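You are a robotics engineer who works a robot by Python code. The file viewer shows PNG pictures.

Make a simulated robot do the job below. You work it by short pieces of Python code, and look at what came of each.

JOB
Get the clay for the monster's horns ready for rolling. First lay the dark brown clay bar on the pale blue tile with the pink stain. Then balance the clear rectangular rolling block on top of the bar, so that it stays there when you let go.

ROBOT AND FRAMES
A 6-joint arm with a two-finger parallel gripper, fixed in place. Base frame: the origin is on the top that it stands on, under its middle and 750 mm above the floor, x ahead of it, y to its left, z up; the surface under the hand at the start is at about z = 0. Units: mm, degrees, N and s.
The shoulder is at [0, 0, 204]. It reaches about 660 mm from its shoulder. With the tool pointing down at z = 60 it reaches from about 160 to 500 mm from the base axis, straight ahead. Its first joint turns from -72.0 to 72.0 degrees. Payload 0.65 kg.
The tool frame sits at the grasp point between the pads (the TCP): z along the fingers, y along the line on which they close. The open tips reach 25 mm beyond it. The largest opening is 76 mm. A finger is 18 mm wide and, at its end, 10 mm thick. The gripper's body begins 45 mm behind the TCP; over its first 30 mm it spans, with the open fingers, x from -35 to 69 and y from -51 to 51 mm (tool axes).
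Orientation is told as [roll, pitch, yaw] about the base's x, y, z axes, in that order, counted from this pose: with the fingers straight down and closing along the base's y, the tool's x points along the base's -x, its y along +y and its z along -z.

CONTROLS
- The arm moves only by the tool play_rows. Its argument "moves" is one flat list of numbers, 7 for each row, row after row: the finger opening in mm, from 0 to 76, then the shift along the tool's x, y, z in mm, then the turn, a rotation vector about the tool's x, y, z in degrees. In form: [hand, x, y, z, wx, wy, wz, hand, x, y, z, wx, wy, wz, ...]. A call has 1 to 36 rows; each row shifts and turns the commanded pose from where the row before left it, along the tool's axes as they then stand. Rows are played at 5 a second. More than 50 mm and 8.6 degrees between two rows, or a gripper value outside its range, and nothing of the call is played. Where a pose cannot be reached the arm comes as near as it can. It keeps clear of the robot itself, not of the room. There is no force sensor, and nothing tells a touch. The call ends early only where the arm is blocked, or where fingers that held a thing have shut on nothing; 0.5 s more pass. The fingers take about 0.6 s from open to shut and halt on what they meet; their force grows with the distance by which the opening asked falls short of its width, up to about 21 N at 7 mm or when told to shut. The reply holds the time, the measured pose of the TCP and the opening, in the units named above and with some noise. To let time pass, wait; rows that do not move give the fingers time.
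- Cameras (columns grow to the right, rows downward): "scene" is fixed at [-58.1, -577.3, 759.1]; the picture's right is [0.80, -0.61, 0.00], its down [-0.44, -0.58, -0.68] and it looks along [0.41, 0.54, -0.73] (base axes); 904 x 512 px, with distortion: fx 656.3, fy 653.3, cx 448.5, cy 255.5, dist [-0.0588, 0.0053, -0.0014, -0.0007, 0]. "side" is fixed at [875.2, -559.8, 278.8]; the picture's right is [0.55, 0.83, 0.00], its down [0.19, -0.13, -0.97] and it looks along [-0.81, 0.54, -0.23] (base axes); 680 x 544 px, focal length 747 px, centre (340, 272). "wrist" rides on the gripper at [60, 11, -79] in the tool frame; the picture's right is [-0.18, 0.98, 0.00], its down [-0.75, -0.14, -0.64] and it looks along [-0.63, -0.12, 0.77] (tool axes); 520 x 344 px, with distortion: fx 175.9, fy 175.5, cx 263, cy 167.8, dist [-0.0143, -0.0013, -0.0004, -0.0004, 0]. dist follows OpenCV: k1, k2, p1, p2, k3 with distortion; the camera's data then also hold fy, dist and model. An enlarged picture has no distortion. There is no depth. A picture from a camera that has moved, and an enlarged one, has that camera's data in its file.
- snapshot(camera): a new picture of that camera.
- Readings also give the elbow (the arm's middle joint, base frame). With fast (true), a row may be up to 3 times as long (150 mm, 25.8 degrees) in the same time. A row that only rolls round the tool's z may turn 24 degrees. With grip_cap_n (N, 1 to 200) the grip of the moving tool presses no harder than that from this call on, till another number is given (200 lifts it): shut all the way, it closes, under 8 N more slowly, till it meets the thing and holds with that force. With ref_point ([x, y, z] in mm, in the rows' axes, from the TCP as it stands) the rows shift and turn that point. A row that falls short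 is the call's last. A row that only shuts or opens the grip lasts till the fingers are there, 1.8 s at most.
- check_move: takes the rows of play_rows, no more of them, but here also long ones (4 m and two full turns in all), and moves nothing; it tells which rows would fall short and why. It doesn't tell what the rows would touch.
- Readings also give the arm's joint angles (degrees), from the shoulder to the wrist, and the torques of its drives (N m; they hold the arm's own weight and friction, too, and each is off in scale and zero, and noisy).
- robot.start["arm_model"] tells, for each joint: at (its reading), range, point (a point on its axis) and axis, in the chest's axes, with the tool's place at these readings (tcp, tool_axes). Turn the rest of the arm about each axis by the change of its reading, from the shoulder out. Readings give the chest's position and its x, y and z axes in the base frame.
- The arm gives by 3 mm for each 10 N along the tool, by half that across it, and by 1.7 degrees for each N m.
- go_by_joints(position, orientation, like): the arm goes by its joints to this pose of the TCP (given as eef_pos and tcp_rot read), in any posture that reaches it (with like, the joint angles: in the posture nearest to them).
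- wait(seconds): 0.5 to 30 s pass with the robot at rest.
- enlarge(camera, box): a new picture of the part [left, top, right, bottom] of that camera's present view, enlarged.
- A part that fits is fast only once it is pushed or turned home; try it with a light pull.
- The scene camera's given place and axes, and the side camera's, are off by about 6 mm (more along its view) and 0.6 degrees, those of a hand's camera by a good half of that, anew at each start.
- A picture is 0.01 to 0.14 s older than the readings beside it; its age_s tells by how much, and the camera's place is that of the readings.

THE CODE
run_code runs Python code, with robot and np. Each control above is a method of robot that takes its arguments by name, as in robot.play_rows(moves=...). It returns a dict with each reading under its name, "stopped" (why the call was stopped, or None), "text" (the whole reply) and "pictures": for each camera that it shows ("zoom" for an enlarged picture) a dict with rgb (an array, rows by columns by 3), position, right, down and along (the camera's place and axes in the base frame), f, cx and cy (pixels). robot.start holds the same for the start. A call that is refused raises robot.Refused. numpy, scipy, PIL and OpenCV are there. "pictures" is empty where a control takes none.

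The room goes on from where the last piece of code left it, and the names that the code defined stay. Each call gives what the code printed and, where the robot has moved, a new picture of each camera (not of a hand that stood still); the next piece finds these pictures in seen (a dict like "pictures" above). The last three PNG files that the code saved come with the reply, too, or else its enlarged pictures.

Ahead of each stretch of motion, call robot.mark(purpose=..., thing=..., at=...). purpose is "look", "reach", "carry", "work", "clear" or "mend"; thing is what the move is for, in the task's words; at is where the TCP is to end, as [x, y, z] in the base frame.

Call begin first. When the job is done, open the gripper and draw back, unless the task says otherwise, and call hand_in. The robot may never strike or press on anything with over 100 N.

Request:
begin()

```text
The code runs in /workdir/runs/start0.
clock: 0.0
eef_pos: [269.9, 24.2, 197.6]
tcp_rot: [0.1, 0.0, 0.0]
finger_gap: 75.8
joint angles: [-5.0, -7.2, 0.0, 101.0, 0.1, 90.0, 5.0]
joint torques: [0.09, -3.68, 0.19, -3.81, 0.01, 0.02, -0.02]
elbow: [-25.9, -4.9, 404.7]
chest position: [0.3, -0.8, 203.7]
chest axes: [[1.0, -0.0002, 0.0], [0.0002, 1.0, 0.0], [0.0, 0.0, 1.0]]
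at 0 s; pictures: scene, wrist, side
```

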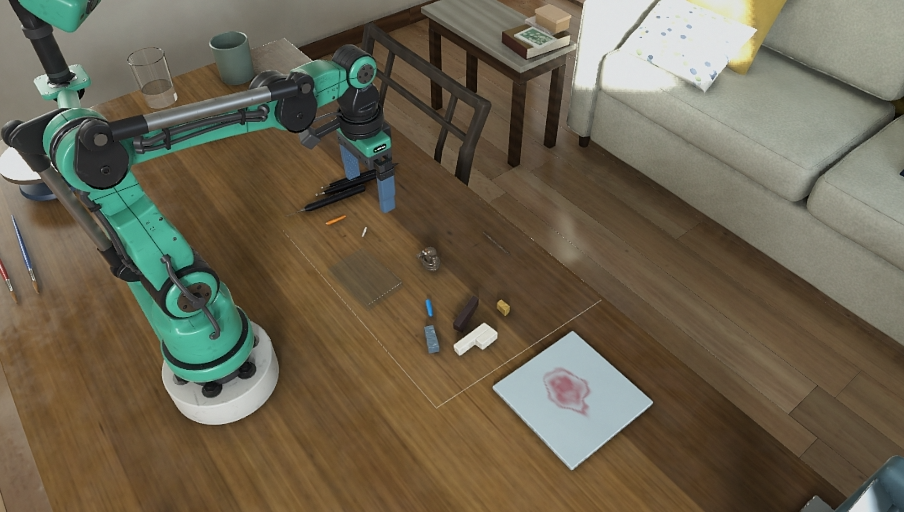

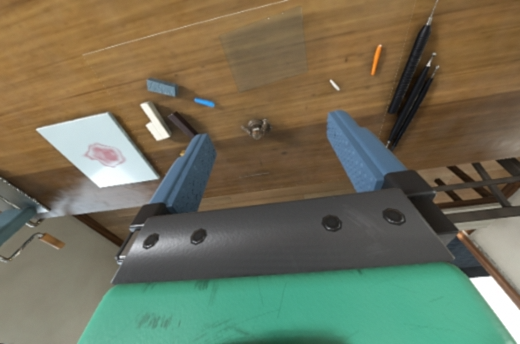

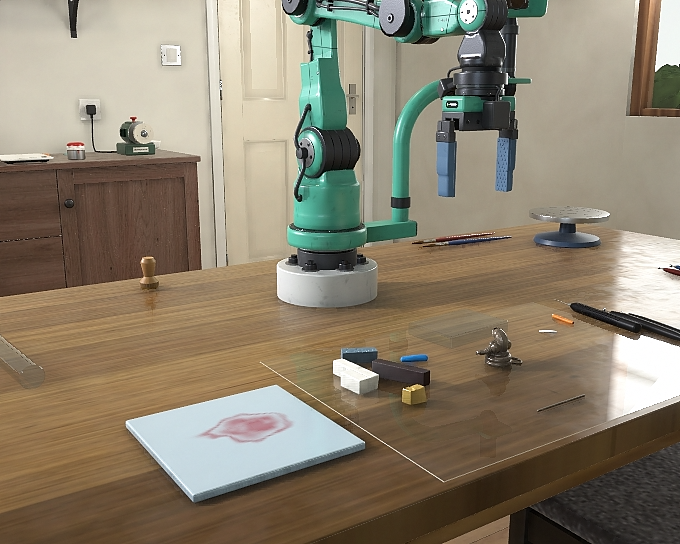

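```python
from PIL import Image
print(robot.start.keys())
print(robot.start['arm_model'])
for k,p in robot.start['pictures'].items():
    print(k,{a:b for a,b in p.items() if a!='rgb'})
Z={}
def zoom(cam,box,name):
    r=robot.enlarge(camera=cam,box=box)
    p=r['pictures']['zoom']
    Z[name]=p
    Image.fromarray(p['rgb']).save(name+'.png')
    print(name,p['rgb'].shape,{a:b for a,b in p.items() if a!='rgb'})
    return p
zoom('scene',[410,275,530,365],'s_bar')
zoom('scene',[310,230,430,320],'s_blk')
zoom('side',[320,325,450,420],'d_bar')
```

```text
dict_keys(['stopped', 'text', 'clock', 'eef_pos', 'tcp_rot', 'finger_gap', 'joint angles', 'joint torques', 'elbow', 'chest position', 'chest axes', 'pictures', 'arm_model'])
{'at': [-5.05, -7.24, 0.0, 101.03, 0.06, 89.95, 5.04], 'range': [[-69.0, 69.0], [-52.0, 84.0], [0.0, 0.0], [28.0, 167.0], [-164.0, 164.0], [-115.0, 115.0], [-172.0, 172.0]], 'point': [[0.0, 0.0, -104.0], [0.0, 0.0, 0.0], [-7.5, -0.7, 59.5], [-25.1, -2.2, 198.4], [170.4, 15.1, 160.1], [270.0, 23.9, 160.1], [270.1, 23.9, 101.1]], 'axis': [[0.0, 0.0, -1.0], [0.0, 0.0, 0.0], [0.0, 0.0, 0.0], [0.0, 0.0, 0.0], [0.9961, 0.088, 0.0], [-0.088, 0.9961, 0.0011], [0.0007, 0.0012, -1.0]], 'slides': [False, False, False, False, False, False, False], 'tcp': [270.2, 24.0, -5.9], 'tool_axes': [[-1.0, -0.0001, -0.0007], [-0.0001, 1.0, 0.0012], [0.0007, 0.0012, -1.0]]}
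scene {'position': array([ -58.1, -577.3,  759.1]), 'right': array([ 0.7957, -0.6056,  0.    ]), 'down': array([-0.4414, -0.58  , -0.6847]), 'along': array([ 0.4147,  0.5448, -0.7288]), 'f': 656.3, 'cx': 448.5, 'cy': 255.5, 'fy': 653.3, 'dist': array([-0.0588,  0.0053, -0.0014, -0.0007,  0.    ]), 'model': 'radial', 'age_s': 0.029}
wrist {'position': array([210.4,  34.2, 277.8]), 'right': array([1.849e-01, 9.828e-01, 9.000e-04]), 'down': array([ 0.7521, -0.1421,  0.6434]), 'along': array([ 0.6325, -0.1184, -0.7655]), 'f': 175.9, 'cx': 263.0, 'cy': 167.8, 'fy': 175.5, 'dist': array([-0.0143, -0.0013, -0.0004, -0.0004,  0.    ]), 'model': 'radial', 'age_s': 0.044}
side {'position': array([ 875.2, -559.8,  278.8]), 'right': array([0.5518, 0.834 , 0.    ]), 'down': array([ 0.1911, -0.1264, -0.9734]), 'along': array([-0.8118,  0.5371, -0.2291]), 'f': 747.3, 'cx': 340.0, 'cy': 272.0, 'age_s': 0.043}
s_bar (513, 904, 3) {'position': array([ -58.1, -577.3,  759.1]), 'right': array([ 0.7957, -0.6056,  0.    ]), 'down': array([-0.4414, -0.58  , -0.6847]), 'along': array([ 0.4147,  0.5448, -0.7288]), 'f': 3705.4, 'cx': 330.0, 'cy': -110.6, 'age_s': 0.029}
s_blk (513, 904, 3) {'position': array([ -58.1, -577.3,  759.1]), 'right': array([ 0.7957, -0.6056,  0.    ]), 'down': array([-0.4414, -0.58  , -0.6847]), 'along': array([ 0.4147,  0.5448, -0.7288]), 'f': 3712.3, 'cx': 897.1, 'cy': 145.0, 'age_s': 0.029}
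d_bar (544, 680, 3) {'position': array([ 875.2, -559.8,  278.8]), 'right': array([0.5518, 0.834 , 0.    ]), 'down': array([ 0.1911, -0.1264, -0.9734]), 'along': array([-0.8118,  0.5371, -0.2291]), 'f': 3909.0, 'cx': 104.6, 'cy': -253.7, 'age_s': 0.043}
at 0 s; pictures: s_bar.png, s_blk.png, d_bar.png
```

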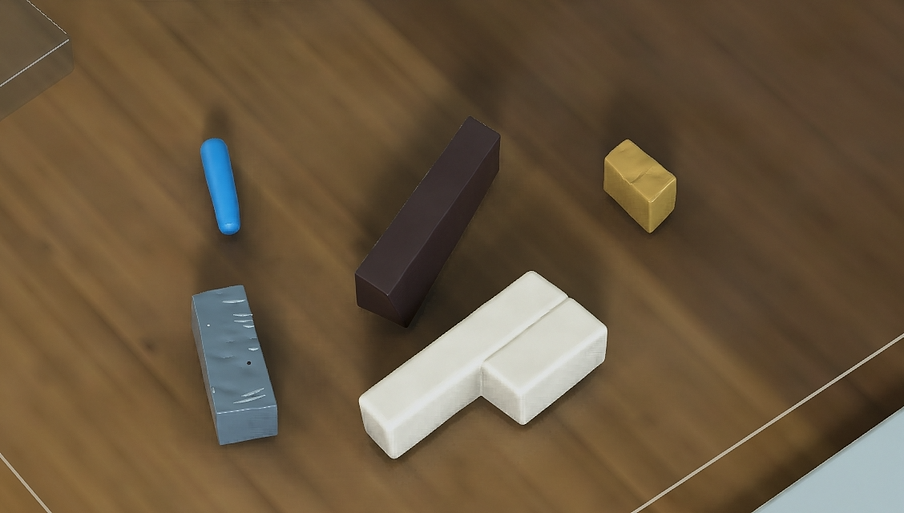

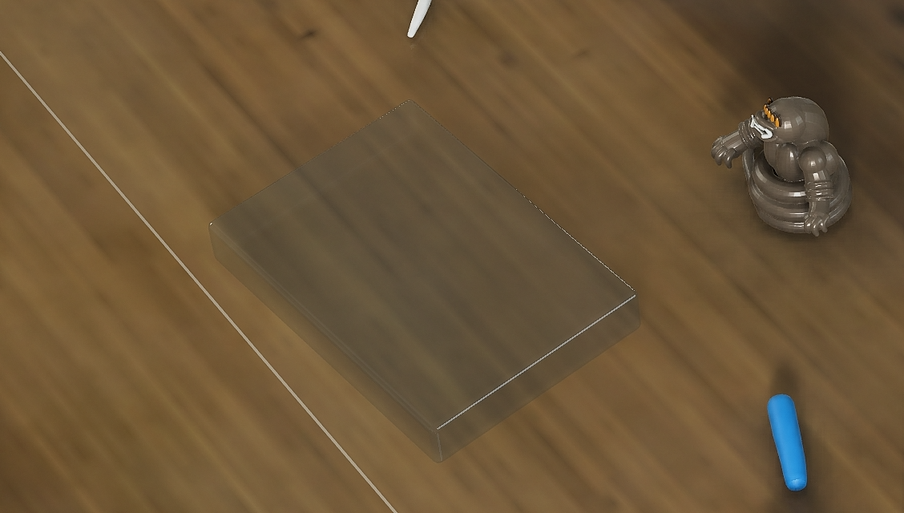

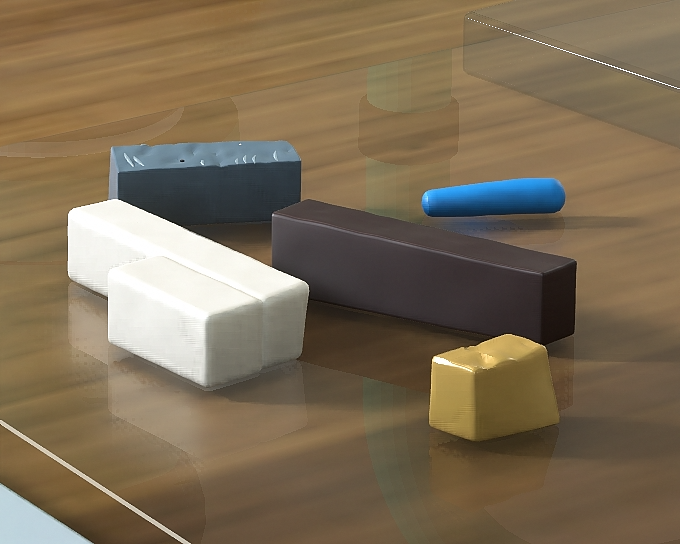

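```python
zoom('side',[395,285,525,375],'d_blk')
zoom('side',[110,350,380,520],'d_tile')
zoom('scene',[480,320,670,480],'s_tile')
```

```text
d_blk (544, 680, 3) {'position': array([ 875.2, -559.8,  278.8]), 'right': array([0.5518, 0.834 , 0.    ]), 'down': array([ 0.1911, -0.1264, -0.9734]), 'along': array([-0.8118,  0.5371, -0.2291]), 'f': 3909.0, 'cx': -287.7, 'cy': -31.4, 'age_s': 0.043}
d_tile (544, 680, 3) {'position': array([ 875.2, -559.8,  278.8]), 'right': array([0.5518, 0.834 , 0.    ]), 'down': array([ 0.1911, -0.1264, -0.9734]), 'along': array([-0.8118,  0.5371, -0.2291]), 'f': 1882.1, 'cx': 579.3, 'cy': -138.5, 'age_s': 0.043}
s_tile (513, 904, 3) {'position': array([ -58.1, -577.3,  759.1]), 'right': array([ 0.7957, -0.6056,  0.    ]), 'down': array([-0.4414, -0.58  , -0.6847]), 'along': array([ 0.4147,  0.5448, -0.7288]), 'f': 2047.5, 'cx': 51.6, 'cy': -202.5, 'age_s': 0.029}
at 0 s; pictures: d_blk.png, d_tile.png, s_tile.png
```

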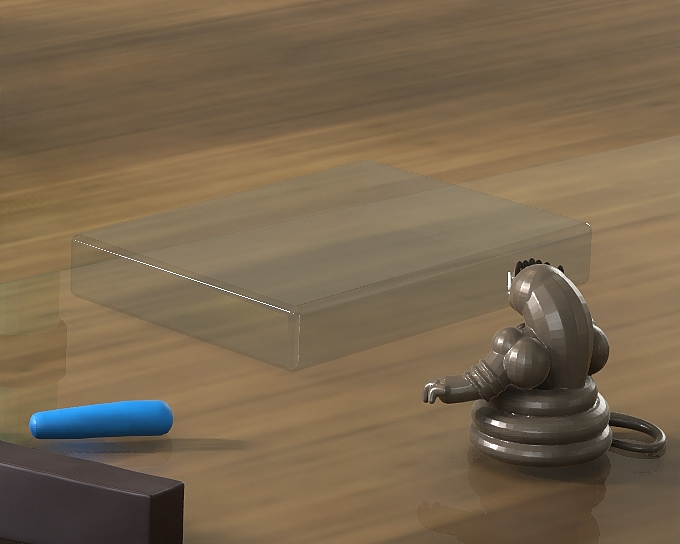

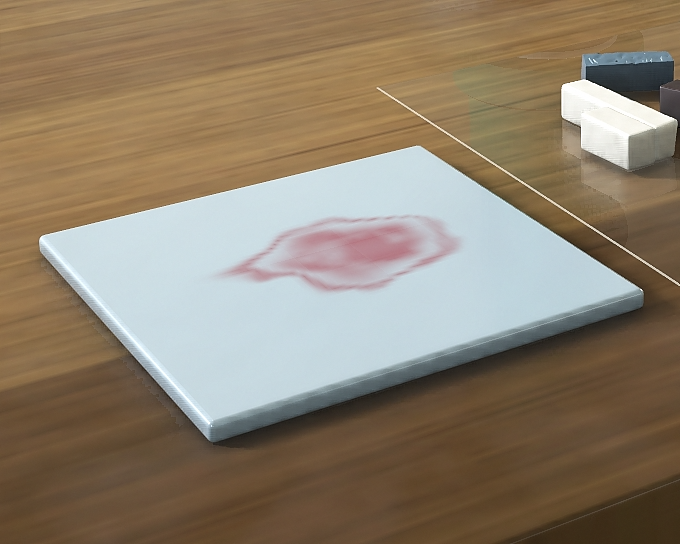

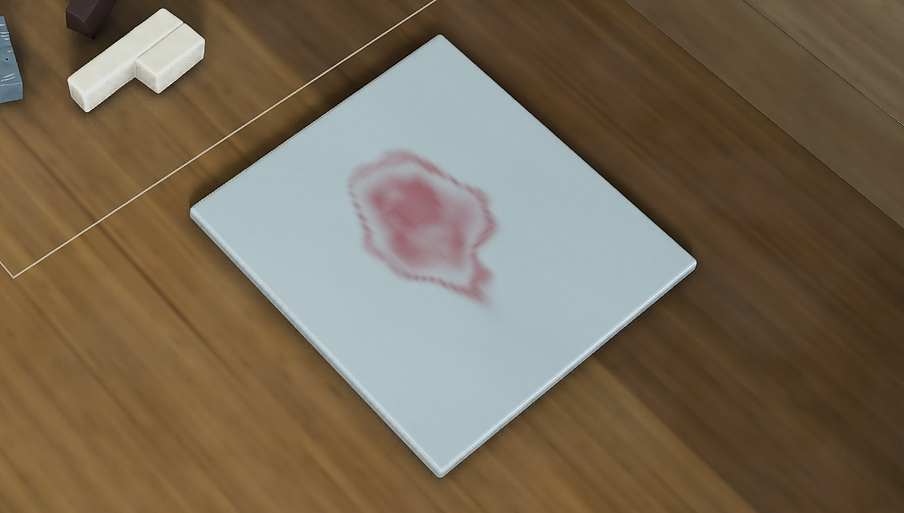

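```python
import cv2
np.set_printoptions(precision=1,suppress=True,linewidth=150)
def ray(p,uv):
    u,v=uv
    fy=p.get('fy',p['f'])
    if 'dist' in p:
        K=np.array([[p['f'],0,p['cx']],[0,fy,p['cy']],[0,0,1]])
        x,y=cv2.undistortPoints(np.array([[[u,v]]],float),K,np.array(p['dist'],float))[0,0]
    else:
        x,y=(u-p['cx'])/p['f'],(v-p['cy'])/fy
    d=x*np.array(p['right'])+y*np.array(p['down'])+np.array(p['along'])
    return np.array(p['position'],float),d/np.linalg.norm(d)
def proj(p,X):
    X=np.atleast_2d(X)-np.array(p['position'])
    c=np.stack([X@p['right'],X@p['down'],X@p['along']],1)
    fy=p.get('fy',p['f'])
    K=np.array([[p['f'],0,p['cx']],[0,fy,p['cy']],[0,0,1]])
    return cv2.projectPoints(c,np.zeros(3),np.zeros(3),K,np.array(p.get('dist',np.zeros(5)),float))[0][:,0]
def onz(p,uv,z):
    o,d=ray(p,uv); return o+d*(z-o[2])/d[2]
def tri(*obs):
    A=np.zeros((3,3));b=np.zeros(3);R=[]
    for p,uv in obs:
        o,d=ray(p,uv);M=np.eye(3)-np.outer(d,d);A+=M;b+=M@o;R.append((o,M))
    X=np.linalg.solve(A,b)
    return X,np.array([np.linalg.norm(M@(X-o)) for o,M in R])
pairs={
'bar_near_left':(('s_bar',(356,274)),('d_bar',(308,200))),
'bar_near_right':(('s_bar',(389,294)),('d_bar',(273,213))),
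'bar_far_right':(('s_bar',(500,135)),('d_bar',(543,275))),
'bar_far_left':(('s_bar',(470,117)),('d_bar',(577,260))),
'blk_a':(('s_blk',(438,429)),('d_blk',(73,236))),
'blk_b':(('s_blk',(637,293)),('d_blk',(296,311))),
'blk_c':(('s_blk',(410,99)),('d_blk',(590,222))),
'blk_d':(('s_blk',(209,224)),('d_blk',(366,160))),
'blk_a0':(('s_blk',(440,463)),('d_blk',(72,293))),
'blk_b0':(('s_blk',(640,326)),('d_blk',(295,371))),
't_a':(('s_tile',(190,209)),('d_tile',(419,145))),
't_b':(('s_tile',(440,34)),('d_tile',(643,290))),
't_c':(('s_tile',(697,261)),('d_tile',(211,424))),
't_d':(('s_tile',(440,472)),('d_tile',(39,237))),
}
for k,(a,b) in pairs.items():
    print(k,*tri((Z[a[0]],a[1]),(Z[b[0]],b[1])))
zoom('scene',[310,120,430,220],'s_f0')
zoom('side',[420,105,535,205],'d_f0')
zoom('wrist',[100,0,360,172],'w0')
```

```text
bar_near_left [ 291.5 -128.    15.3] [2.4 2.4]
bar_near_right [ 294.  -138.2   15.5] [2.2 2.2]
bar_far_right [ 348.5 -115.4   15.5] [2. 2.]
bar_far_left [ 346.3 -105.7   15.5] [2.3 2.3]
blk_a [212.5 -26.1  15.3] [2.9 2.9]
blk_b [279.6 -18.8  14.7] [2.7 2.7]
blk_c [270.   78.6  15.3] [3.2 3.2]
blk_d [202.   72.4  14.6] [3.3 3.3]
blk_a0 [211.9 -25.7   1.5] [3. 3.]
blk_b0 [279.8 -18.7   1.2] [2.8 2.8]
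t_a [ 273.3 -237.9    5.5] [2.4 2.4]
t_b [ 422.6 -237.4    6.1] [1.6 1.6]
t_c [ 424.2 -385.9    6.5] [1.8 1.8]
t_d [ 274.4 -386.4    5.4] [2.2 2.2]
s_f0 (513, 904, 3) {'position': array([ -58.1, -577.3,  759.1]), 'right': array([ 0.8, -0.6,  0. ]), 'down': array([-0.4, -0.6, -0.7]), 'along': array([ 0.4,  0.5, -0.7]), 'f': 3333.9, 'cx': 851.9, 'cy': 694.1, 'age_s': 0.029}
d_f0 (544, 680, 3) {'position': array([ 875.2, -559.8,  278.8]), 'right': array([0.6, 0.8, 0. ]), 'down': array([ 0.2, -0.1, -1. ]), 'along': array([-0.8,  0.5, -0.2]), 'f': 4065.4, 'cx': -408.0, 'cy': 908.5, 'age_s': 0.043}
w0 (347, 520, 3) {'position': array([210.4,  34.2, 277.8]), 'right': array([0.2, 1. , 0. ]), 'down': array([ 0.8, -0.1,  0.6]), 'along': array([ 0.6, -0.1, -0.8]), 'f': 342.6, 'cx': 326.9, 'cy': 337.7, 'age_s': 0.044}
at 0 s; pictures: s_f0.png, d_f0.png, w0.png
```

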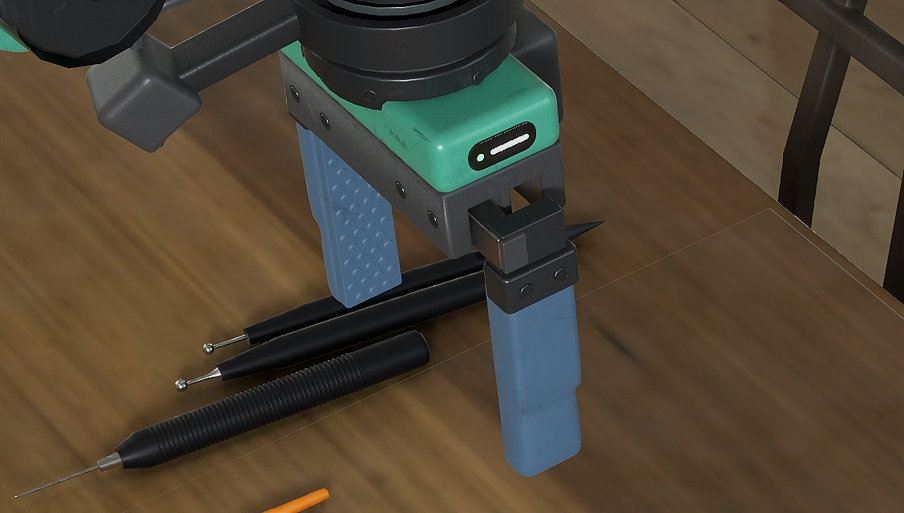

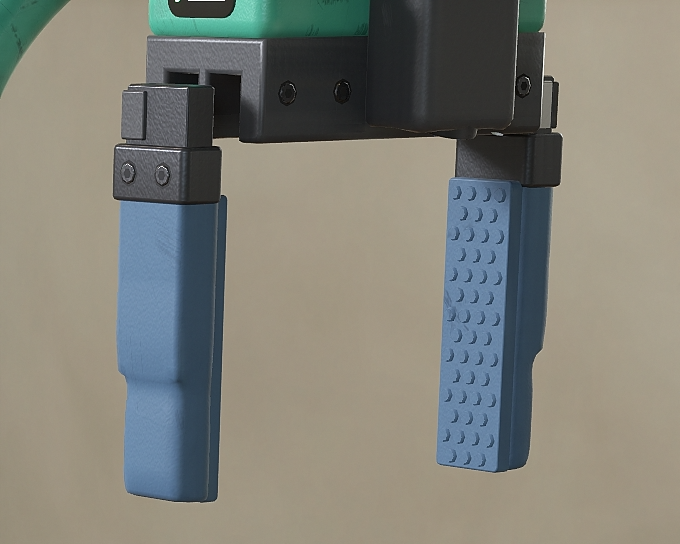

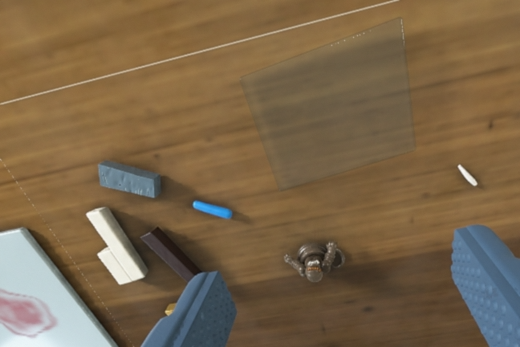

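```python
zoom('wrist',[205,5,335,95],'w_blk')
zoom('wrist',[125,70,235,145],'w_bar')
zoom('wrist',[25,100,175,200],'w_tile')
```

```text
w_blk (347, 520, 3) {'position': array([210.4,  34.2, 277.8]), 'right': array([0.2, 1. , 0. ]), 'down': array([ 0.8, -0.1,  0.6]), 'along': array([ 0.6, -0.1, -0.8]), 'f': 657.9, 'cx': 232.9, 'cy': 619.9, 'age_s': 0.044}
w_bar (347, 520, 3) {'position': array([210.4,  34.2, 277.8]), 'right': array([0.2, 1. , 0. ]), 'down': array([ 0.8, -0.1,  0.6]), 'along': array([ 0.6, -0.1, -0.8]), 'f': 797.7, 'cx': 640.4, 'cy': 450.0, 'age_s': 0.044}
w_tile (347, 520, 3) {'position': array([210.4,  34.2, 277.8]), 'right': array([0.2, 1. , 0. ]), 'down': array([ 0.8, -0.1,  0.6]), 'along': array([ 0.6, -0.1, -0.8]), 'f': 578.4, 'cx': 810.2, 'cy': 233.7, 'age_s': 0.044}
at 0 s; pictures: w_blk.png, w_bar.png, w_tile.png
```

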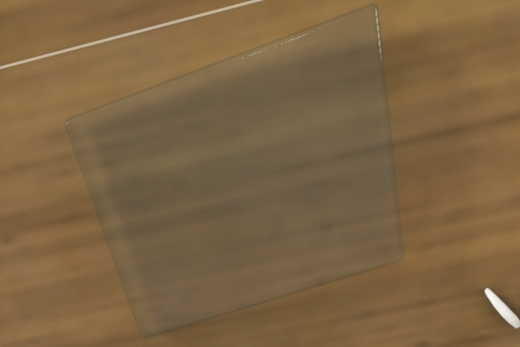

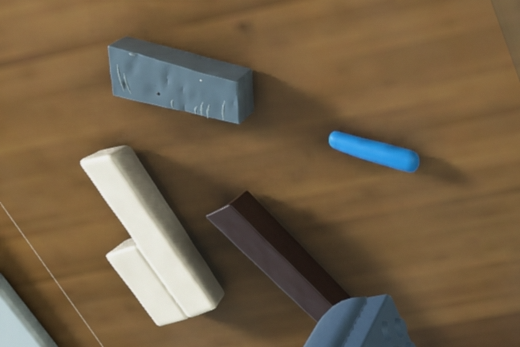

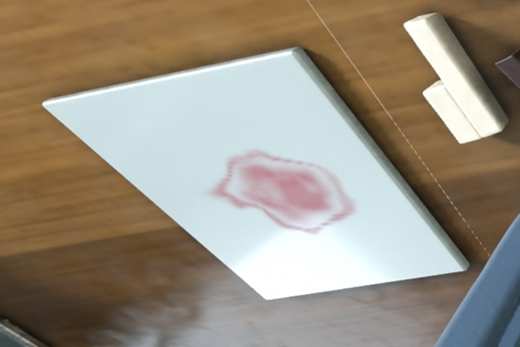

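```python
zoom('scene',[140,300,300,440],'s_base')
zoom('side',[262,220,392,320],'d_base')
zoom('wrist',[150,90,410,230],'w_f')
```

```text
s_base (513, 904, 3) {'position': array([ -58.1, -577.3,  759.1]), 'right': array([ 0.8, -0.6,  0. ]), 'down': array([-0.4, -0.6, -0.7]), 'along': array([ 0.4,  0.5, -0.7]), 'f': 2335.1, 'cx': 1275.4, 'cy': -159.7, 'age_s': 0.029}
d_base (544, 680, 3) {'position': array([ 875.2, -559.8,  278.8]), 'right': array([0.6, 0.8, 0. ]), 'down': array([ 0.2, -0.1, -1. ]), 'along': array([-0.8,  0.5, -0.2]), 'f': 3909.0, 'cx': 408.0, 'cy': 282.5, 'age_s': 0.043}
w_f (347, 520, 3) {'position': array([210.4,  34.2, 277.8]), 'right': array([0.2, 1. , 0. ]), 'down': array([ 0.8, -0.1,  0.6]), 'along': array([ 0.6, -0.1, -0.8]), 'f': 347.5, 'cx': 225.0, 'cy': 188.7, 'age_s': 0.044}
at 0 s; pictures: s_base.png, d_base.png, w_f.png
```

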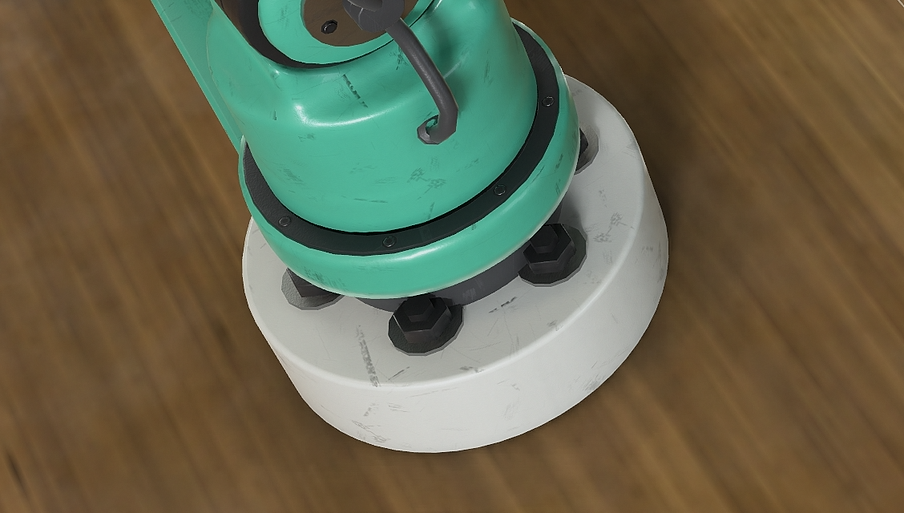

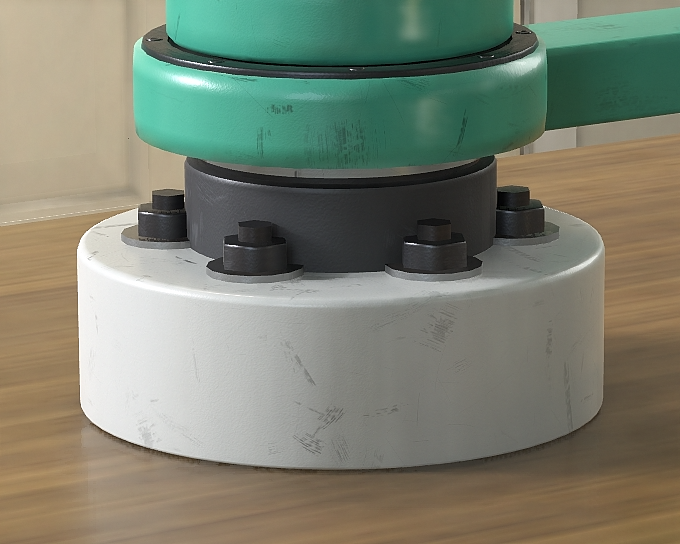

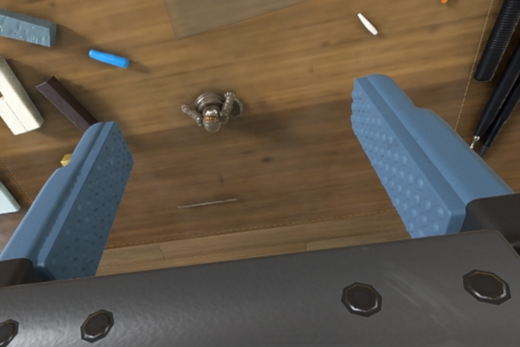

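```python
from scipy.spatial.transform import Rotation as Rot
from scipy.optimize import least_squares
R0=np.diag([-1.,1,-1])
def Rtool(rpy): return Rot.from_euler('xyz',rpy,degrees=True).as_matrix()@R0
def corr(p,c):
    A=np.stack([p['right'],p['down'],p['along']],1).astype(float)
    U,_,Vt=np.linalg.svd(A);A=U@Vt
    q=dict(p);q['position']=np.array(p['position'])+A@c[:3]
    B=A@Rot.from_rotvec(np.radians(c[3:6])).as_matrix()
    q['right'],q['down'],q['along']=B.T
    return q
def camof(n): return {'s':0,'d':1,'w':2}[n[0]]
pts={k:[a,b] for k,(a,b) in pairs.items()}
pts['blk_a'].append(('w_blk',(65,123)))
pts['blk_b'].append(('w_blk',(141,338)))
pts['blk_c'].append(('w_blk',(404,260)))
pts['blk_d'].append(('w_blk',(379,3)))
pts['bar_near_left'].append(('w_bar',(230,204)))
pts['bar_near_right'].append(('w_bar',(206,216)))
pts['t_a'].append(('w_tile',(296,48)))
pts['t_b'].append(('w_tile',(466,271)))
pts['t_c'].append(('w_tile',(266,299)))
pts['t_d'].append(('w_tile',(41,103)))
P0=np.array(robot.start['eef_pos']);Rs=Rtool(robot.start['tcp_rot'])
# known finger points: (picture, uv, tcp, R, gap, sx, sy)
fing=[('s_f0',(347,307),P0,Rs,75.8,1,1),('s_f0',(402,284),P0,Rs,75.8,-1,1),
('d_f0',(437,464),P0,Rs,75.8,1,1),('d_f0',(498,472),P0,Rs,75.8,-1,1),('d_f0',(217,499),P0,Rs,75.8,-1,-1),
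('w_f',(114,122),P0,Rs,75.8,1,-1),('w_f',(133,160),P0,Rs,75.8,-1,-1),('w_f',(355,79),P0,Rs,75.8,1,1),('w_f',(351,121),P0,Rs,75.8,-1,1)]
basep=[('s_base',u) for u in [(440,453),(380,446),(330,423),(520,437),(600,386),(650,318)]]+[('d_base',u) for u in [(120,439),(200,459),(340,470),(480,459),(560,437)]]
sil=[('d_base',(78,300)),('d_base',(605,300)),('s_base',(275,355)),('s_base',(652,185))]
def BA(verbose=True):
    names=list(pts)
    x0=np.concatenate([np.zeros(18),[70,9,25,0]]+[tri(*[(Z[n],uv) for n,uv in pts[k]])[0] for k in names])
    def res(x,det=False):
        C=x[:18].reshape(3,6);r,fw,fl,fg=x[18:22];X=x[22:].reshape(-1,3)
        Q={n:corr(Z[n],C[camof(n)]) for n in Z}
        out=[];lab=[]
        def add(l,v):
            v=np.atleast_1d(v);out.append(v);lab.append(l)
        add('prior0',C[0]/[4,4,7,.4,.4,.4]);add('prior1',C[1]/[4,4,7,.4,.4,.4]);add('prior2',C[2]/[2,2,3,.3,.3,.3])
        add('fpr',[(fw-9)/.7,(fl-25)/.7,fg/.7])
        def e(n,uv,Xp):
            o,d=ray(Q[n],uv);v=Xp-o;v=v-d*(v@Q[n]['along'])/(d@Q[n]['along'])
            return np.array([v@Q[n]['right'],v@Q[n]['down']])
        for k,Xp in zip(names,X):
            for n,uv in pts[k]: add(k+' '+n,e(n,uv,Xp)/(0.5 if n[0]!='w' else (1.5 if k[0]=='t' else .7)))
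        for n,uv,P,R,g,sx,sy in fing:
            add('f '+n,e(n,uv,P+R@np.array([sx*fw,sy*(g/2+fg),fl]))/.5)
        for n,uv in basep:
            add('base '+n,(np.linalg.norm(onz(Q[n],uv,1.5)[:2])-r)/(1.2 if n[0]=='s' else 4))
        for n,uv in sil:
            o,d=ray(Q[n],uv);dd=d[:2]/np.linalg.norm(d[:2])
            add('sil '+n,(abs(o[0]*dd[1]-o[1]*dd[0])-r)/.7)
        if det: return lab,out
        return np.concatenate(out)
    s=least_squares(res,x0)
    x=s.x;cov=np.linalg.inv(s.jac.T@s.jac);sd=np.sqrt(np.diag(cov))
    with np.printoptions(precision=2):
        print(x[:18].reshape(3,6),x[18:22],'cost',s.cost)
    if verbose:
        for l,v in zip(*res(x,True)):
            if np.abs(v).max()>1.5: print('  res',l,v)
    X=dict(zip(names,x[22:].reshape(-1,3)))
    for (k,v),sdd in zip(X.items(),sd[22:].reshape(-1,3)): print(k,v,sdd)
    return x[:18].reshape(3,6),X
C,X=BA()
```

```text
[[ 2.02 -0.82  5.18  0.27 -0.03  0.69]
 [ 0.27  0.12 -1.62 -0.03  0.11  0.09]
 [-1.22  1.04  2.86  0.03 -0.32 -0.05]] [71.88  8.23 24.47  0.88] cost 17.366428887596626
  res prior0 [ 0.5 -0.2  0.7  0.7 -0.1  1.7]
  res f w_f [0.9 2.6]
bar_near_left [ 294.3 -125.7   16.4] [0.6 0.6 0.8]
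bar_near_right [ 296.7 -135.9   16.6] [0.7 0.6 0.8]
bar_far_right [ 351.2 -113.4   16.4] [0.7 0.7 0.9]
bar_far_left [ 349.1 -103.7   16.5] [0.7 0.7 0.9]
blk_a [216.1 -23.5  16.8] [0.5 0.6 0.7]
blk_b [283.3 -17.   16.4] [0.6 0.6 0.7]
blk_c [274.5  80.5  17.3] [0.5 0.6 0.8]
blk_d [206.4  74.9  16.6] [0.5 0.6 0.7]
blk_a0 [215.6 -23.2   3.2] [0.6 0.7 0.7]
blk_b0 [283.4 -16.6   2.8] [0.6 0.7 0.8]
t_a [ 275.2 -235.1    6. ] [0.8 0.7 1. ]
t_b [ 424.1 -235.3    6.3] [1.  0.9 1.1]
t_c [ 424.3 -383.6    6.1] [1.2 1.  1.4]
t_d [ 275.1 -383.5    5.8] [1.1 0.9 1.3]
at 0 s; pictures: none, as the robot has not moved
```

```python
def Q(n): return corr(Z[n],C[camof(n)])
def T(*o): return tri(*[(Q(n),uv) for n,uv in o])
bc=np.mean([X[k] for k in X if k.startswith('bar')],0)
bd=(X['bar_far_left']+X['bar_far_right']-X['bar_near_left']-X['bar_near_right'])/2
byaw=np.degrees(np.arctan2(bd[1],bd[0]));print(bc,byaw,np.linalg.norm(bd))
u=bd/np.linalg.norm(bd);v=np.array([-u[1],u[0],0])
for nme,a,b in [('white near',(360,398),(118,200)),('white far',(531,270),(308,283)),('bar bottom near right',(406,327),(273,290)),('bar bottom far right',(498,170),(541,347)),('yellow',(604,157),(433,352)),('blue tip',(230,228),(426,203)),('blue tip2',(213,146),(560,195))]:
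    P,e=T(('s_bar',a),('d_bar',b));print(nme,P,e,'along %.1f across %.1f'%((P-bc)@u,(P-bc)@v))
print('monster hand',T(('s_blk',(716,150)),('d_blk',(430,390))))
print('monster head',T(('s_blk',(795,110)),('d_blk',(545,268))))
zoom('scene',[445,288,490,338],'s_bar2')
zoom('side',[362,345,442,400],'d_bar2')
for i in range(4):
    r=robot.snapshot(camera='side');print(r.get('eef_pos'),r.get('tcp_rot'),r.get('clock'))
```

```text
[ 322.8 -119.7   16.5] 22.16608359293871 58.98289424785294
white near [ 272.  -155.7   15.7] [0.1 0.1] along -60.7 across -14.2
white far [ 329.6 -151.8   16.1] [0.1 0.1] along -5.9 across -32.3
bar bottom near right [ 300.3 -138.4    2.4] [0.1 0.1] along -27.9 across -8.8
bar bottom far right [ 351.1 -113.3    2.1] [0.2 0.2] along 28.6 across -4.8
yellow [ 363.5 -142.7   16.3] [6.7 6.7] along 29.0 across -36.7
blue tip [283.2 -87.3   4.9] [0.2 0.2] along -24.4 across 45.0
blue tip2 [295.9 -62.7   5.3] [0. 0.] along -3.4 across 62.9
monster hand (array([322. ,  -2.4,  16.1]), array([12.5, 12.5]))
monster head (array([343.9,  -6.4,  39.6]), array([0.7, 0.7]))
s_bar2 (513, 904, 3) {'position': array([ -58.1, -577.3,  759.1]), 'right': array([ 0.8, -0.6,  0. ]), 'down': array([-0.4, -0.6, -0.7]), 'along': array([ 0.4,  0.5, -0.7]), 'f': 6684.6, 'cx': 257.7, 'cy': -332.6, 'age_s': 0.029}
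d_bar2 (544, 680, 3) {'position': array([ 875.2, -559.8,  278.8]), 'right': array([0.6, 0.8, 0. ]), 'down': array([ 0.2, -0.1, -1. ]), 'along': array([-0.8,  0.5, -0.2]), 'f': 6352.2, 'cx': -187.0, 'cy': -582.2, 'age_s': 0.043}
None None None
None None None
None None None
None None None
at 0 s; pictures: s_bar2.png, d_bar2.png
```

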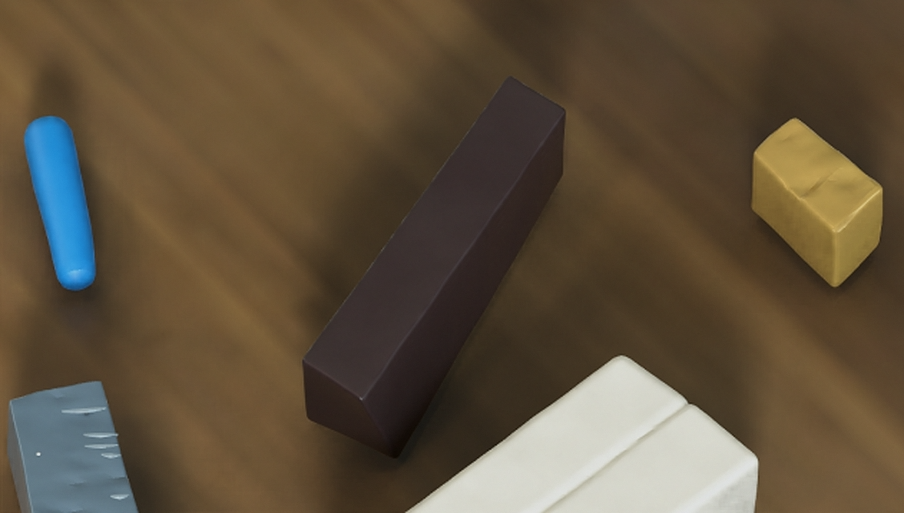

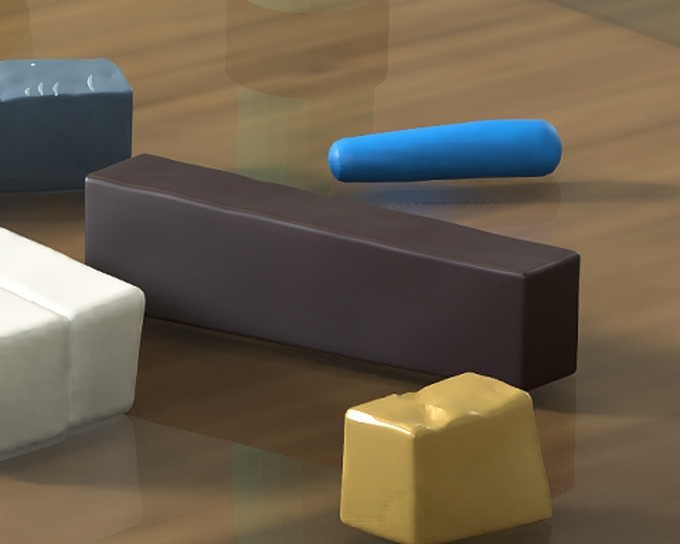

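```python
from scipy.special import comb
cmd={'p':np.array([270.0,24.1,197.7]),'R':Rtool([0.05,0,0]),'g':76.}
def bez(ctrl,n=400):
    ctrl=np.array(ctrl,float);k=len(ctrl)-1;t=np.linspace(0,1,n)[:,None]
    return sum(comb(k,i)*t**i*(1-t)**(k-i)*ctrl[i] for i in range(k+1))
def sm(t): t=np.clip(t,0,1);return t*t*(3-2*t)
def plan(via,rpy,g,n,turn=(0,1),grip=(0,.8)):
    B=bez([cmd['p']]+list(via));L=np.r_[0,np.cumsum(np.linalg.norm(np.diff(B,axis=0),axis=1))]
    R1=cmd['R'] if rpy is None else Rtool(rpy)
    w=Rot.from_matrix(cmd['R'].T@R1).as_rotvec()
    rows=[];p=cmd['p'].copy();R=cmd['R'].copy();tr=[]
    for i in range(1,n+1):
        t=i/n;s=sm(t)*L[-1]
        q=np.array([np.interp(s,L,B[:,j]) for j in range(3)])
        Rq=cmd['R']@Rot.from_rotvec(w*sm((t-turn[0])/(turn[1]-turn[0]))).as_matrix()
        gq=cmd['g']+(g-cmd['g'])*np.clip((t-grip[0])/(grip[1]-grip[0]),0,1)
        rows.append([gq,*(R.T@(q-p)),*np.degrees(Rot.from_matrix(R.T@Rq).as_rotvec())])
        p,R=q,Rq;tr.append(q)
    return np.array(rows),{'p':p,'R':R,'g':g},np.array(tr)
def play(pl,**kw):
    global last
    last=robot.play_rows(moves=[float(a) for a in pl[0].ravel()],**kw)
    cmd.update(pl[1]);print(last['text']);print('cmd',cmd['p']);return last
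tgt=np.array([bc[0],bc[1],62.])-0.5*v
pl=plan([[300,-60,190],tgt+[0,0,80],tgt],[0,0,22.5],28,10)
print(pl[0])
print(robot.check_move(moves=[float(a) for a in pl[0].ravel()])['text'])
robot.mark(purpose='reach',thing='dark brown clay bar',at=[float(tgt[0]),float(tgt[1]),30.])
play(pl)
zoom('scene',[415,240,535,360],'s_f1')
zoom('side',[335,290,465,400],'d_f1')
zoom('wrist',[170,50,360,190],'w_f1')
```

```text
[[ 70.   -2.1  -6.    0.6   0.    0.   -0.6]
 [ 64.   -5.6 -16.2   2.4   0.    0.   -1.7]
 [ 58.   -7.5 -23.7   5.7   0.    0.   -2.5]
 [ 52.   -7.6 -27.9  10.9   0.    0.   -3.1]
 [ 46.   -6.1 -28.   17.4   0.    0.   -3.3]
 [ 40.   -3.8 -23.4  23.7   0.    0.   -3.3]
 [ 34.   -1.6 -15.1  26.8   0.    0.   -3.1]
 [ 28.   -0.4  -6.9  24.5   0.    0.   -2.5]
 [ 28.   -0.   -1.8  17.2   0.    0.   -1.7]
 [ 28.    0.   -0.1   6.4   0.    0.   -0.6]]
every row is in reach
clock: 2.4
eef_pos: [324.6, -120.5, 63.3]
tcp_rot: [0.0, -0.2, 22.3]
finger_gap: 28.2
joint angles: [20.6, 32.4, 0.0, 136.2, 0.2, 89.9, -42.9]
joint torques: [0.35, -6.63, 0.2, -3.11, -0.04, -0.01, -0.02]
elbow: [100.3, -38.9, 373.9]
joints allow a turn about the tool's z of: [210.0, -130.0]
chest position: [0.3, -0.8, 203.7]
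chest axes: [[1.0, 0.0, 0.0], [0.0, 1.0, 0.0], [0.0, 0.0, 1.0]]
cmd [ 323.  -120.2   62. ]
s_f1 (513, 904, 3) {'position': array([ -58.1, -577.3,  759.1]), 'right': array([ 0.8, -0.6,  0. ]), 'down': array([-0.4, -0.6, -0.7]), 'along': array([ 0.4,  0.5, -0.7]), 'f': 2782.9, 'cx': 339.1, 'cy': 66.1, 'age_s': 0.038}
d_f1 (544, 680, 3) {'position': array([ 875.2, -559.8,  278.8]), 'right': array([0.6, 0.8, 0. ]), 'down': array([ 0.2, -0.1, -1. ]), 'along': array([-0.8,  0.5, -0.2]), 'f': 3695.8, 'cx': 43.3, 'cy': -89.0, 'age_s': 0.052}
w_f1 (347, 520, 3) {'position': array([ 263.6, -133.9,  142.4]), 'right': array([-0.2,  1. ,  0. ]), 'down': array([0.7, 0.2, 0.6]), 'along': array([ 0.6,  0.1, -0.8]), 'f': 430.0, 'cx': 254.7, 'cy': 291.8, 'age_s': 0.054}
at 2 s; pictures: scene, wrist, side, s_f1.png, d_f1.png, w_f1.png
```

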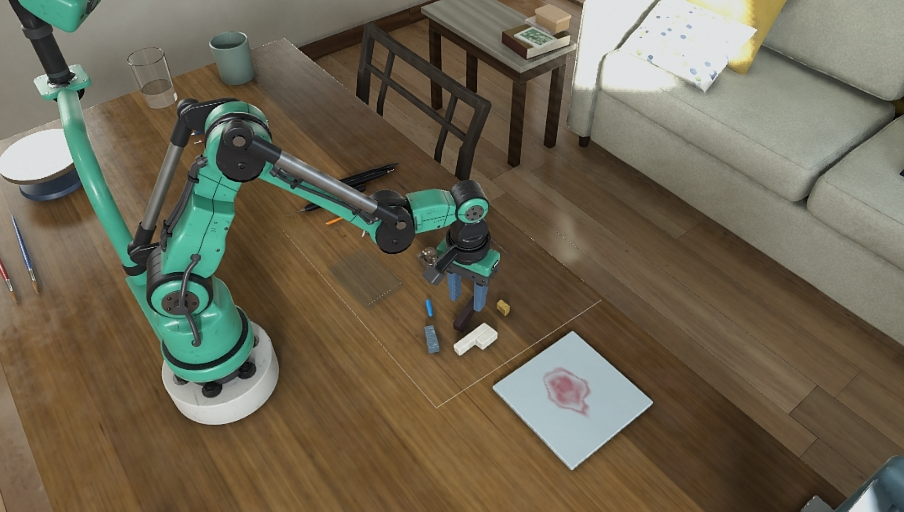

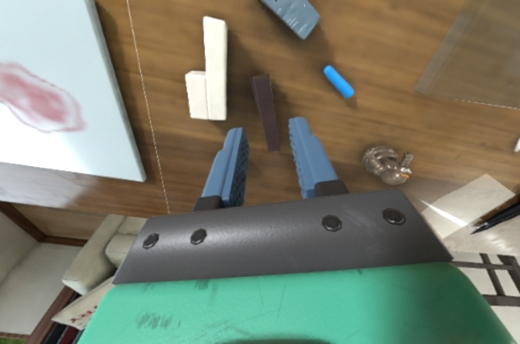

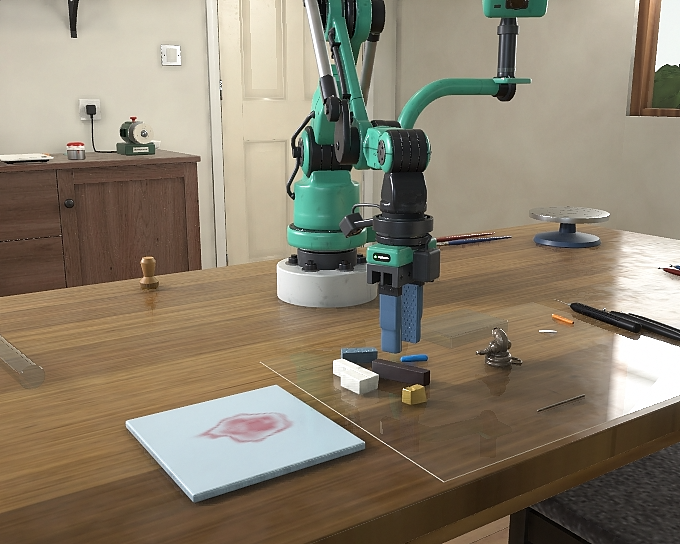

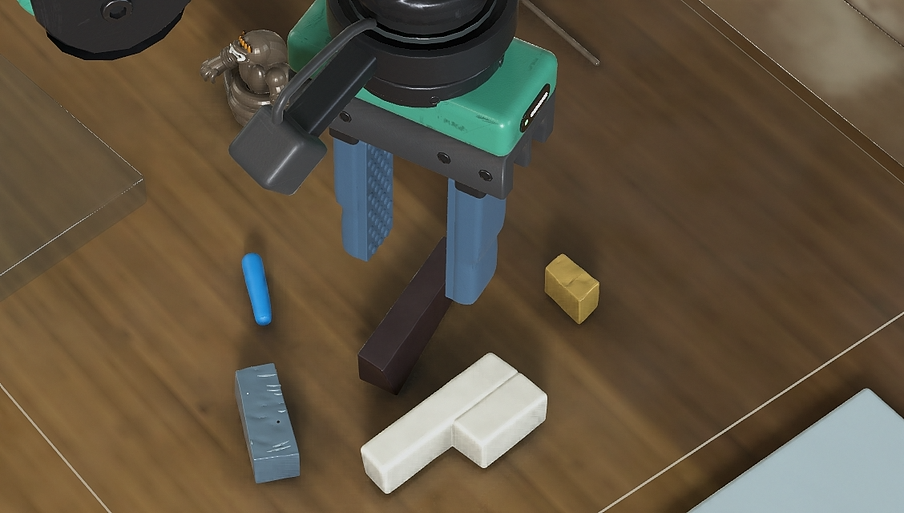

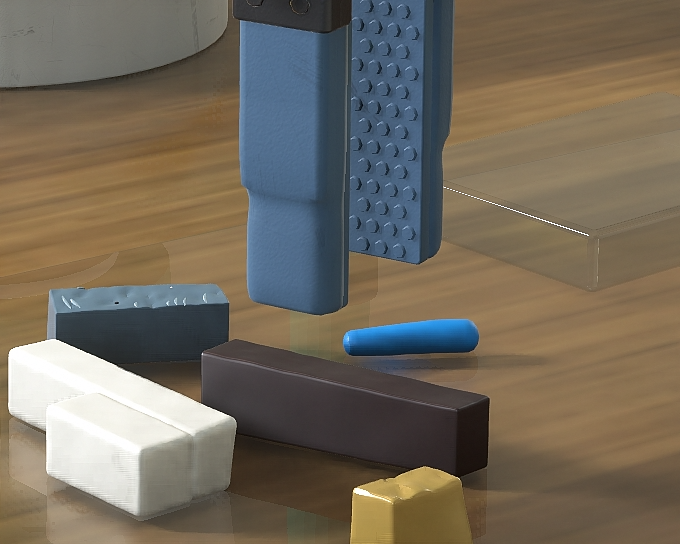

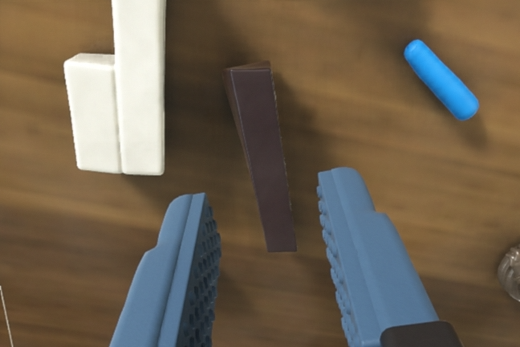

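```python
P1=np.array(last['eef_pos']);R1=Rtool(last['tcp_rot'])
fing+= [('s_f1',(368,260),P1,R1,28.2,1,1),('s_f1',(393,222),P1,R1,28.2,-1,1),('s_f1',(446,297),P1,R1,28.2,1,-1),
('d_f1',(419,264),P1,R1,28.2,-1,1),('d_f1',(348,304),P1,R1,28.2,-1,-1),
('w_f1',(205,193),P1,R1,28.2,1,-1),('w_f1',(318,173),P1,R1,28.2,1,1)]
pts['bar_near_left'].append(('w_f1',(270,68)))
pts['bar_near_right'].append(('w_f1',(232,70)))
pts['bar_far_left'].append(('w_f1',(297,251)))
pts['bar_far_right'].append(('w_f1',(268,253)))
C,X=BA()
bc=np.mean([X[k] for k in X if k.startswith('bar')],0);print(bc, R1.T@(bc-P1))
print(T(('s_f1',(393,222)),('d_f1',(419,264))))
for a,b in [((406,327),(273,290)),((498,170),(541,347))]: print(T(('s_bar',a),('d_bar',b)))
print(T(('s_bar2',(307,419)),('w_f1',(270,61))),T(('s_bar2',(396,459)),('w_f1',(225,69))))
```

```text
[[ 2.52 -1.49  5.86  0.24 -0.06  0.65]
 [ 1.24 -0.83 -1.16 -0.08  0.05  0.13]
 [-1.6   1.81  3.01  0.15 -0.28 -0.04]] [71.86  8.62 24.56  0.89] cost 36.23029972691009
  res prior0 [ 0.6 -0.4  0.8  0.6 -0.2  1.6]
  res f w_f [ 0.9 -3.3]
  res f w_f [ 0.4 -2.6]
  res f w_f [1.5 2.1]
  res f s_f1 [0.6 2.1]
  res f s_f1 [ 1.2 -1.6]
  res f w_f1 [-1.1  2. ]
  res f w_f1 [-0.5  2. ]
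bar_near_left [ 294.2 -125.6   16.6] [0.4 0.4 0.7]
bar_near_right [ 296.6 -135.7   16.8] [0.4 0.4 0.7]
bar_far_right [ 351.2 -113.3   16.7] [0.5 0.4 0.7]
bar_far_left [ 349.  -103.4   16.6] [0.4 0.5 0.7]
blk_a [216.2 -23.6  17. ] [0.4 0.5 0.7]
blk_b [283.4 -17.1  16.6] [0.4 0.5 0.7]
blk_c [274.5  80.4  17.3] [0.5 0.6 0.7]
blk_d [206.5  74.8  16.7] [0.4 0.6 0.7]
blk_a0 [215.7 -23.3   3.3] [0.5 0.6 0.7]
blk_b0 [283.4 -16.6   2.9] [0.5 0.6 0.7]
t_a [ 275.4 -235.     6.4] [0.6 0.5 0.8]
t_b [ 424.1 -235.     6.7] [0.6 0.5 0.9]
t_c [ 424.4 -383.2    6.6] [0.7 0.6 1. ]
t_d [ 275.4 -383.2    6.3] [0.7 0.5 0.9]
[ 322.7 -119.5   16.7] [ 1.5  1.6 46.6]
(array([ 327. , -103.1,   38.8]), array([0.9, 0.9]))
(array([ 300.4, -138.3,    2.7]), array([0.1, 0.1]))
(array([ 351.1, -113.2,    2.4]), array([0.1, 0.1]))
(array([ 295. , -124.9,    1.9]), array([0.2, 0.2])) (array([ 300.4, -137.6,    1.3]), array([0.7, 0.7]))
at 2 s; pictures: none, as the robot has not moved
```

```python
tgt=cmd['p']+np.array([0,0,-32.3])+0.7*v-1.3*u
robot.mark(purpose='reach',thing='dark brown clay bar',at=[float(a) for a in tgt])
pl=plan([tgt],None,28,5)
rows=np.vstack([pl[0],[0,0,0,0,0,0,0]]);pl[1]['g']=0.
play((rows,pl[1]),grip_cap_n=8)
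zoom('scene',[425,265,515,355],'s_f2')
zoom('side',[345,315,455,405],'d_f2')
zoom('wrist',[200,70,330,190],'w_f2')
```

```text
clock: 5.0
eef_pos: [322.2, -120.0, 31.0]
tcp_rot: [0.0, -0.2, 22.3]
finger_gap: 11.3
joint angles: [20.5, 39.3, 0.0, 144.4, 0.2, 89.9, -42.8]
joint torques: [0.03, -6.51, 0.14, -2.41, 0.0, 0.03, -0.01]
elbow: [115.5, -41.8, 361.0]
joints allow a turn about the tool's z of: [210.0, -130.0]
chest position: [0.3, -0.8, 203.7]
chest axes: [[1.0, 0.0, 0.0], [0.0, 1.0, 0.0], [0.0, 0.0, 1.0]]
cmd [ 321.5 -120.    29.7]
s_f2 (513, 904, 3) {'position': array([ -58.1, -577.3,  759.1]), 'right': array([ 0.8, -0.6,  0. ]), 'down': array([-0.4, -0.6, -0.7]), 'along': array([ 0.4,  0.5, -0.7]), 'f': 3712.3, 'cx': 329.8, 'cy': -54.0, 'age_s': 0.025}
d_f2 (544, 680, 3) {'position': array([ 875.2, -559.8,  278.8]), 'right': array([0.6, 0.8, 0. ]), 'down': array([ 0.2, -0.1, -1. ]), 'along': array([-0.8,  0.5, -0.2]), 'f': 4517.1, 'cx': -22.7, 'cy': -259.9, 'age_s': 0.039}
w_f2 (347, 520, 3) {'position': array([ 262.7, -132.7,  110.7]), 'right': array([-0.2,  1. ,  0. ]), 'down': array([0.7, 0.2, 0.6]), 'along': array([ 0.6,  0.1, -0.8]), 'f': 504.3, 'cx': 253.9, 'cy': 282.7, 'age_s': 0.04}
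at 5 s; pictures: scene, wrist, side, s_f2.png, d_f2.png, w_f2.png
```

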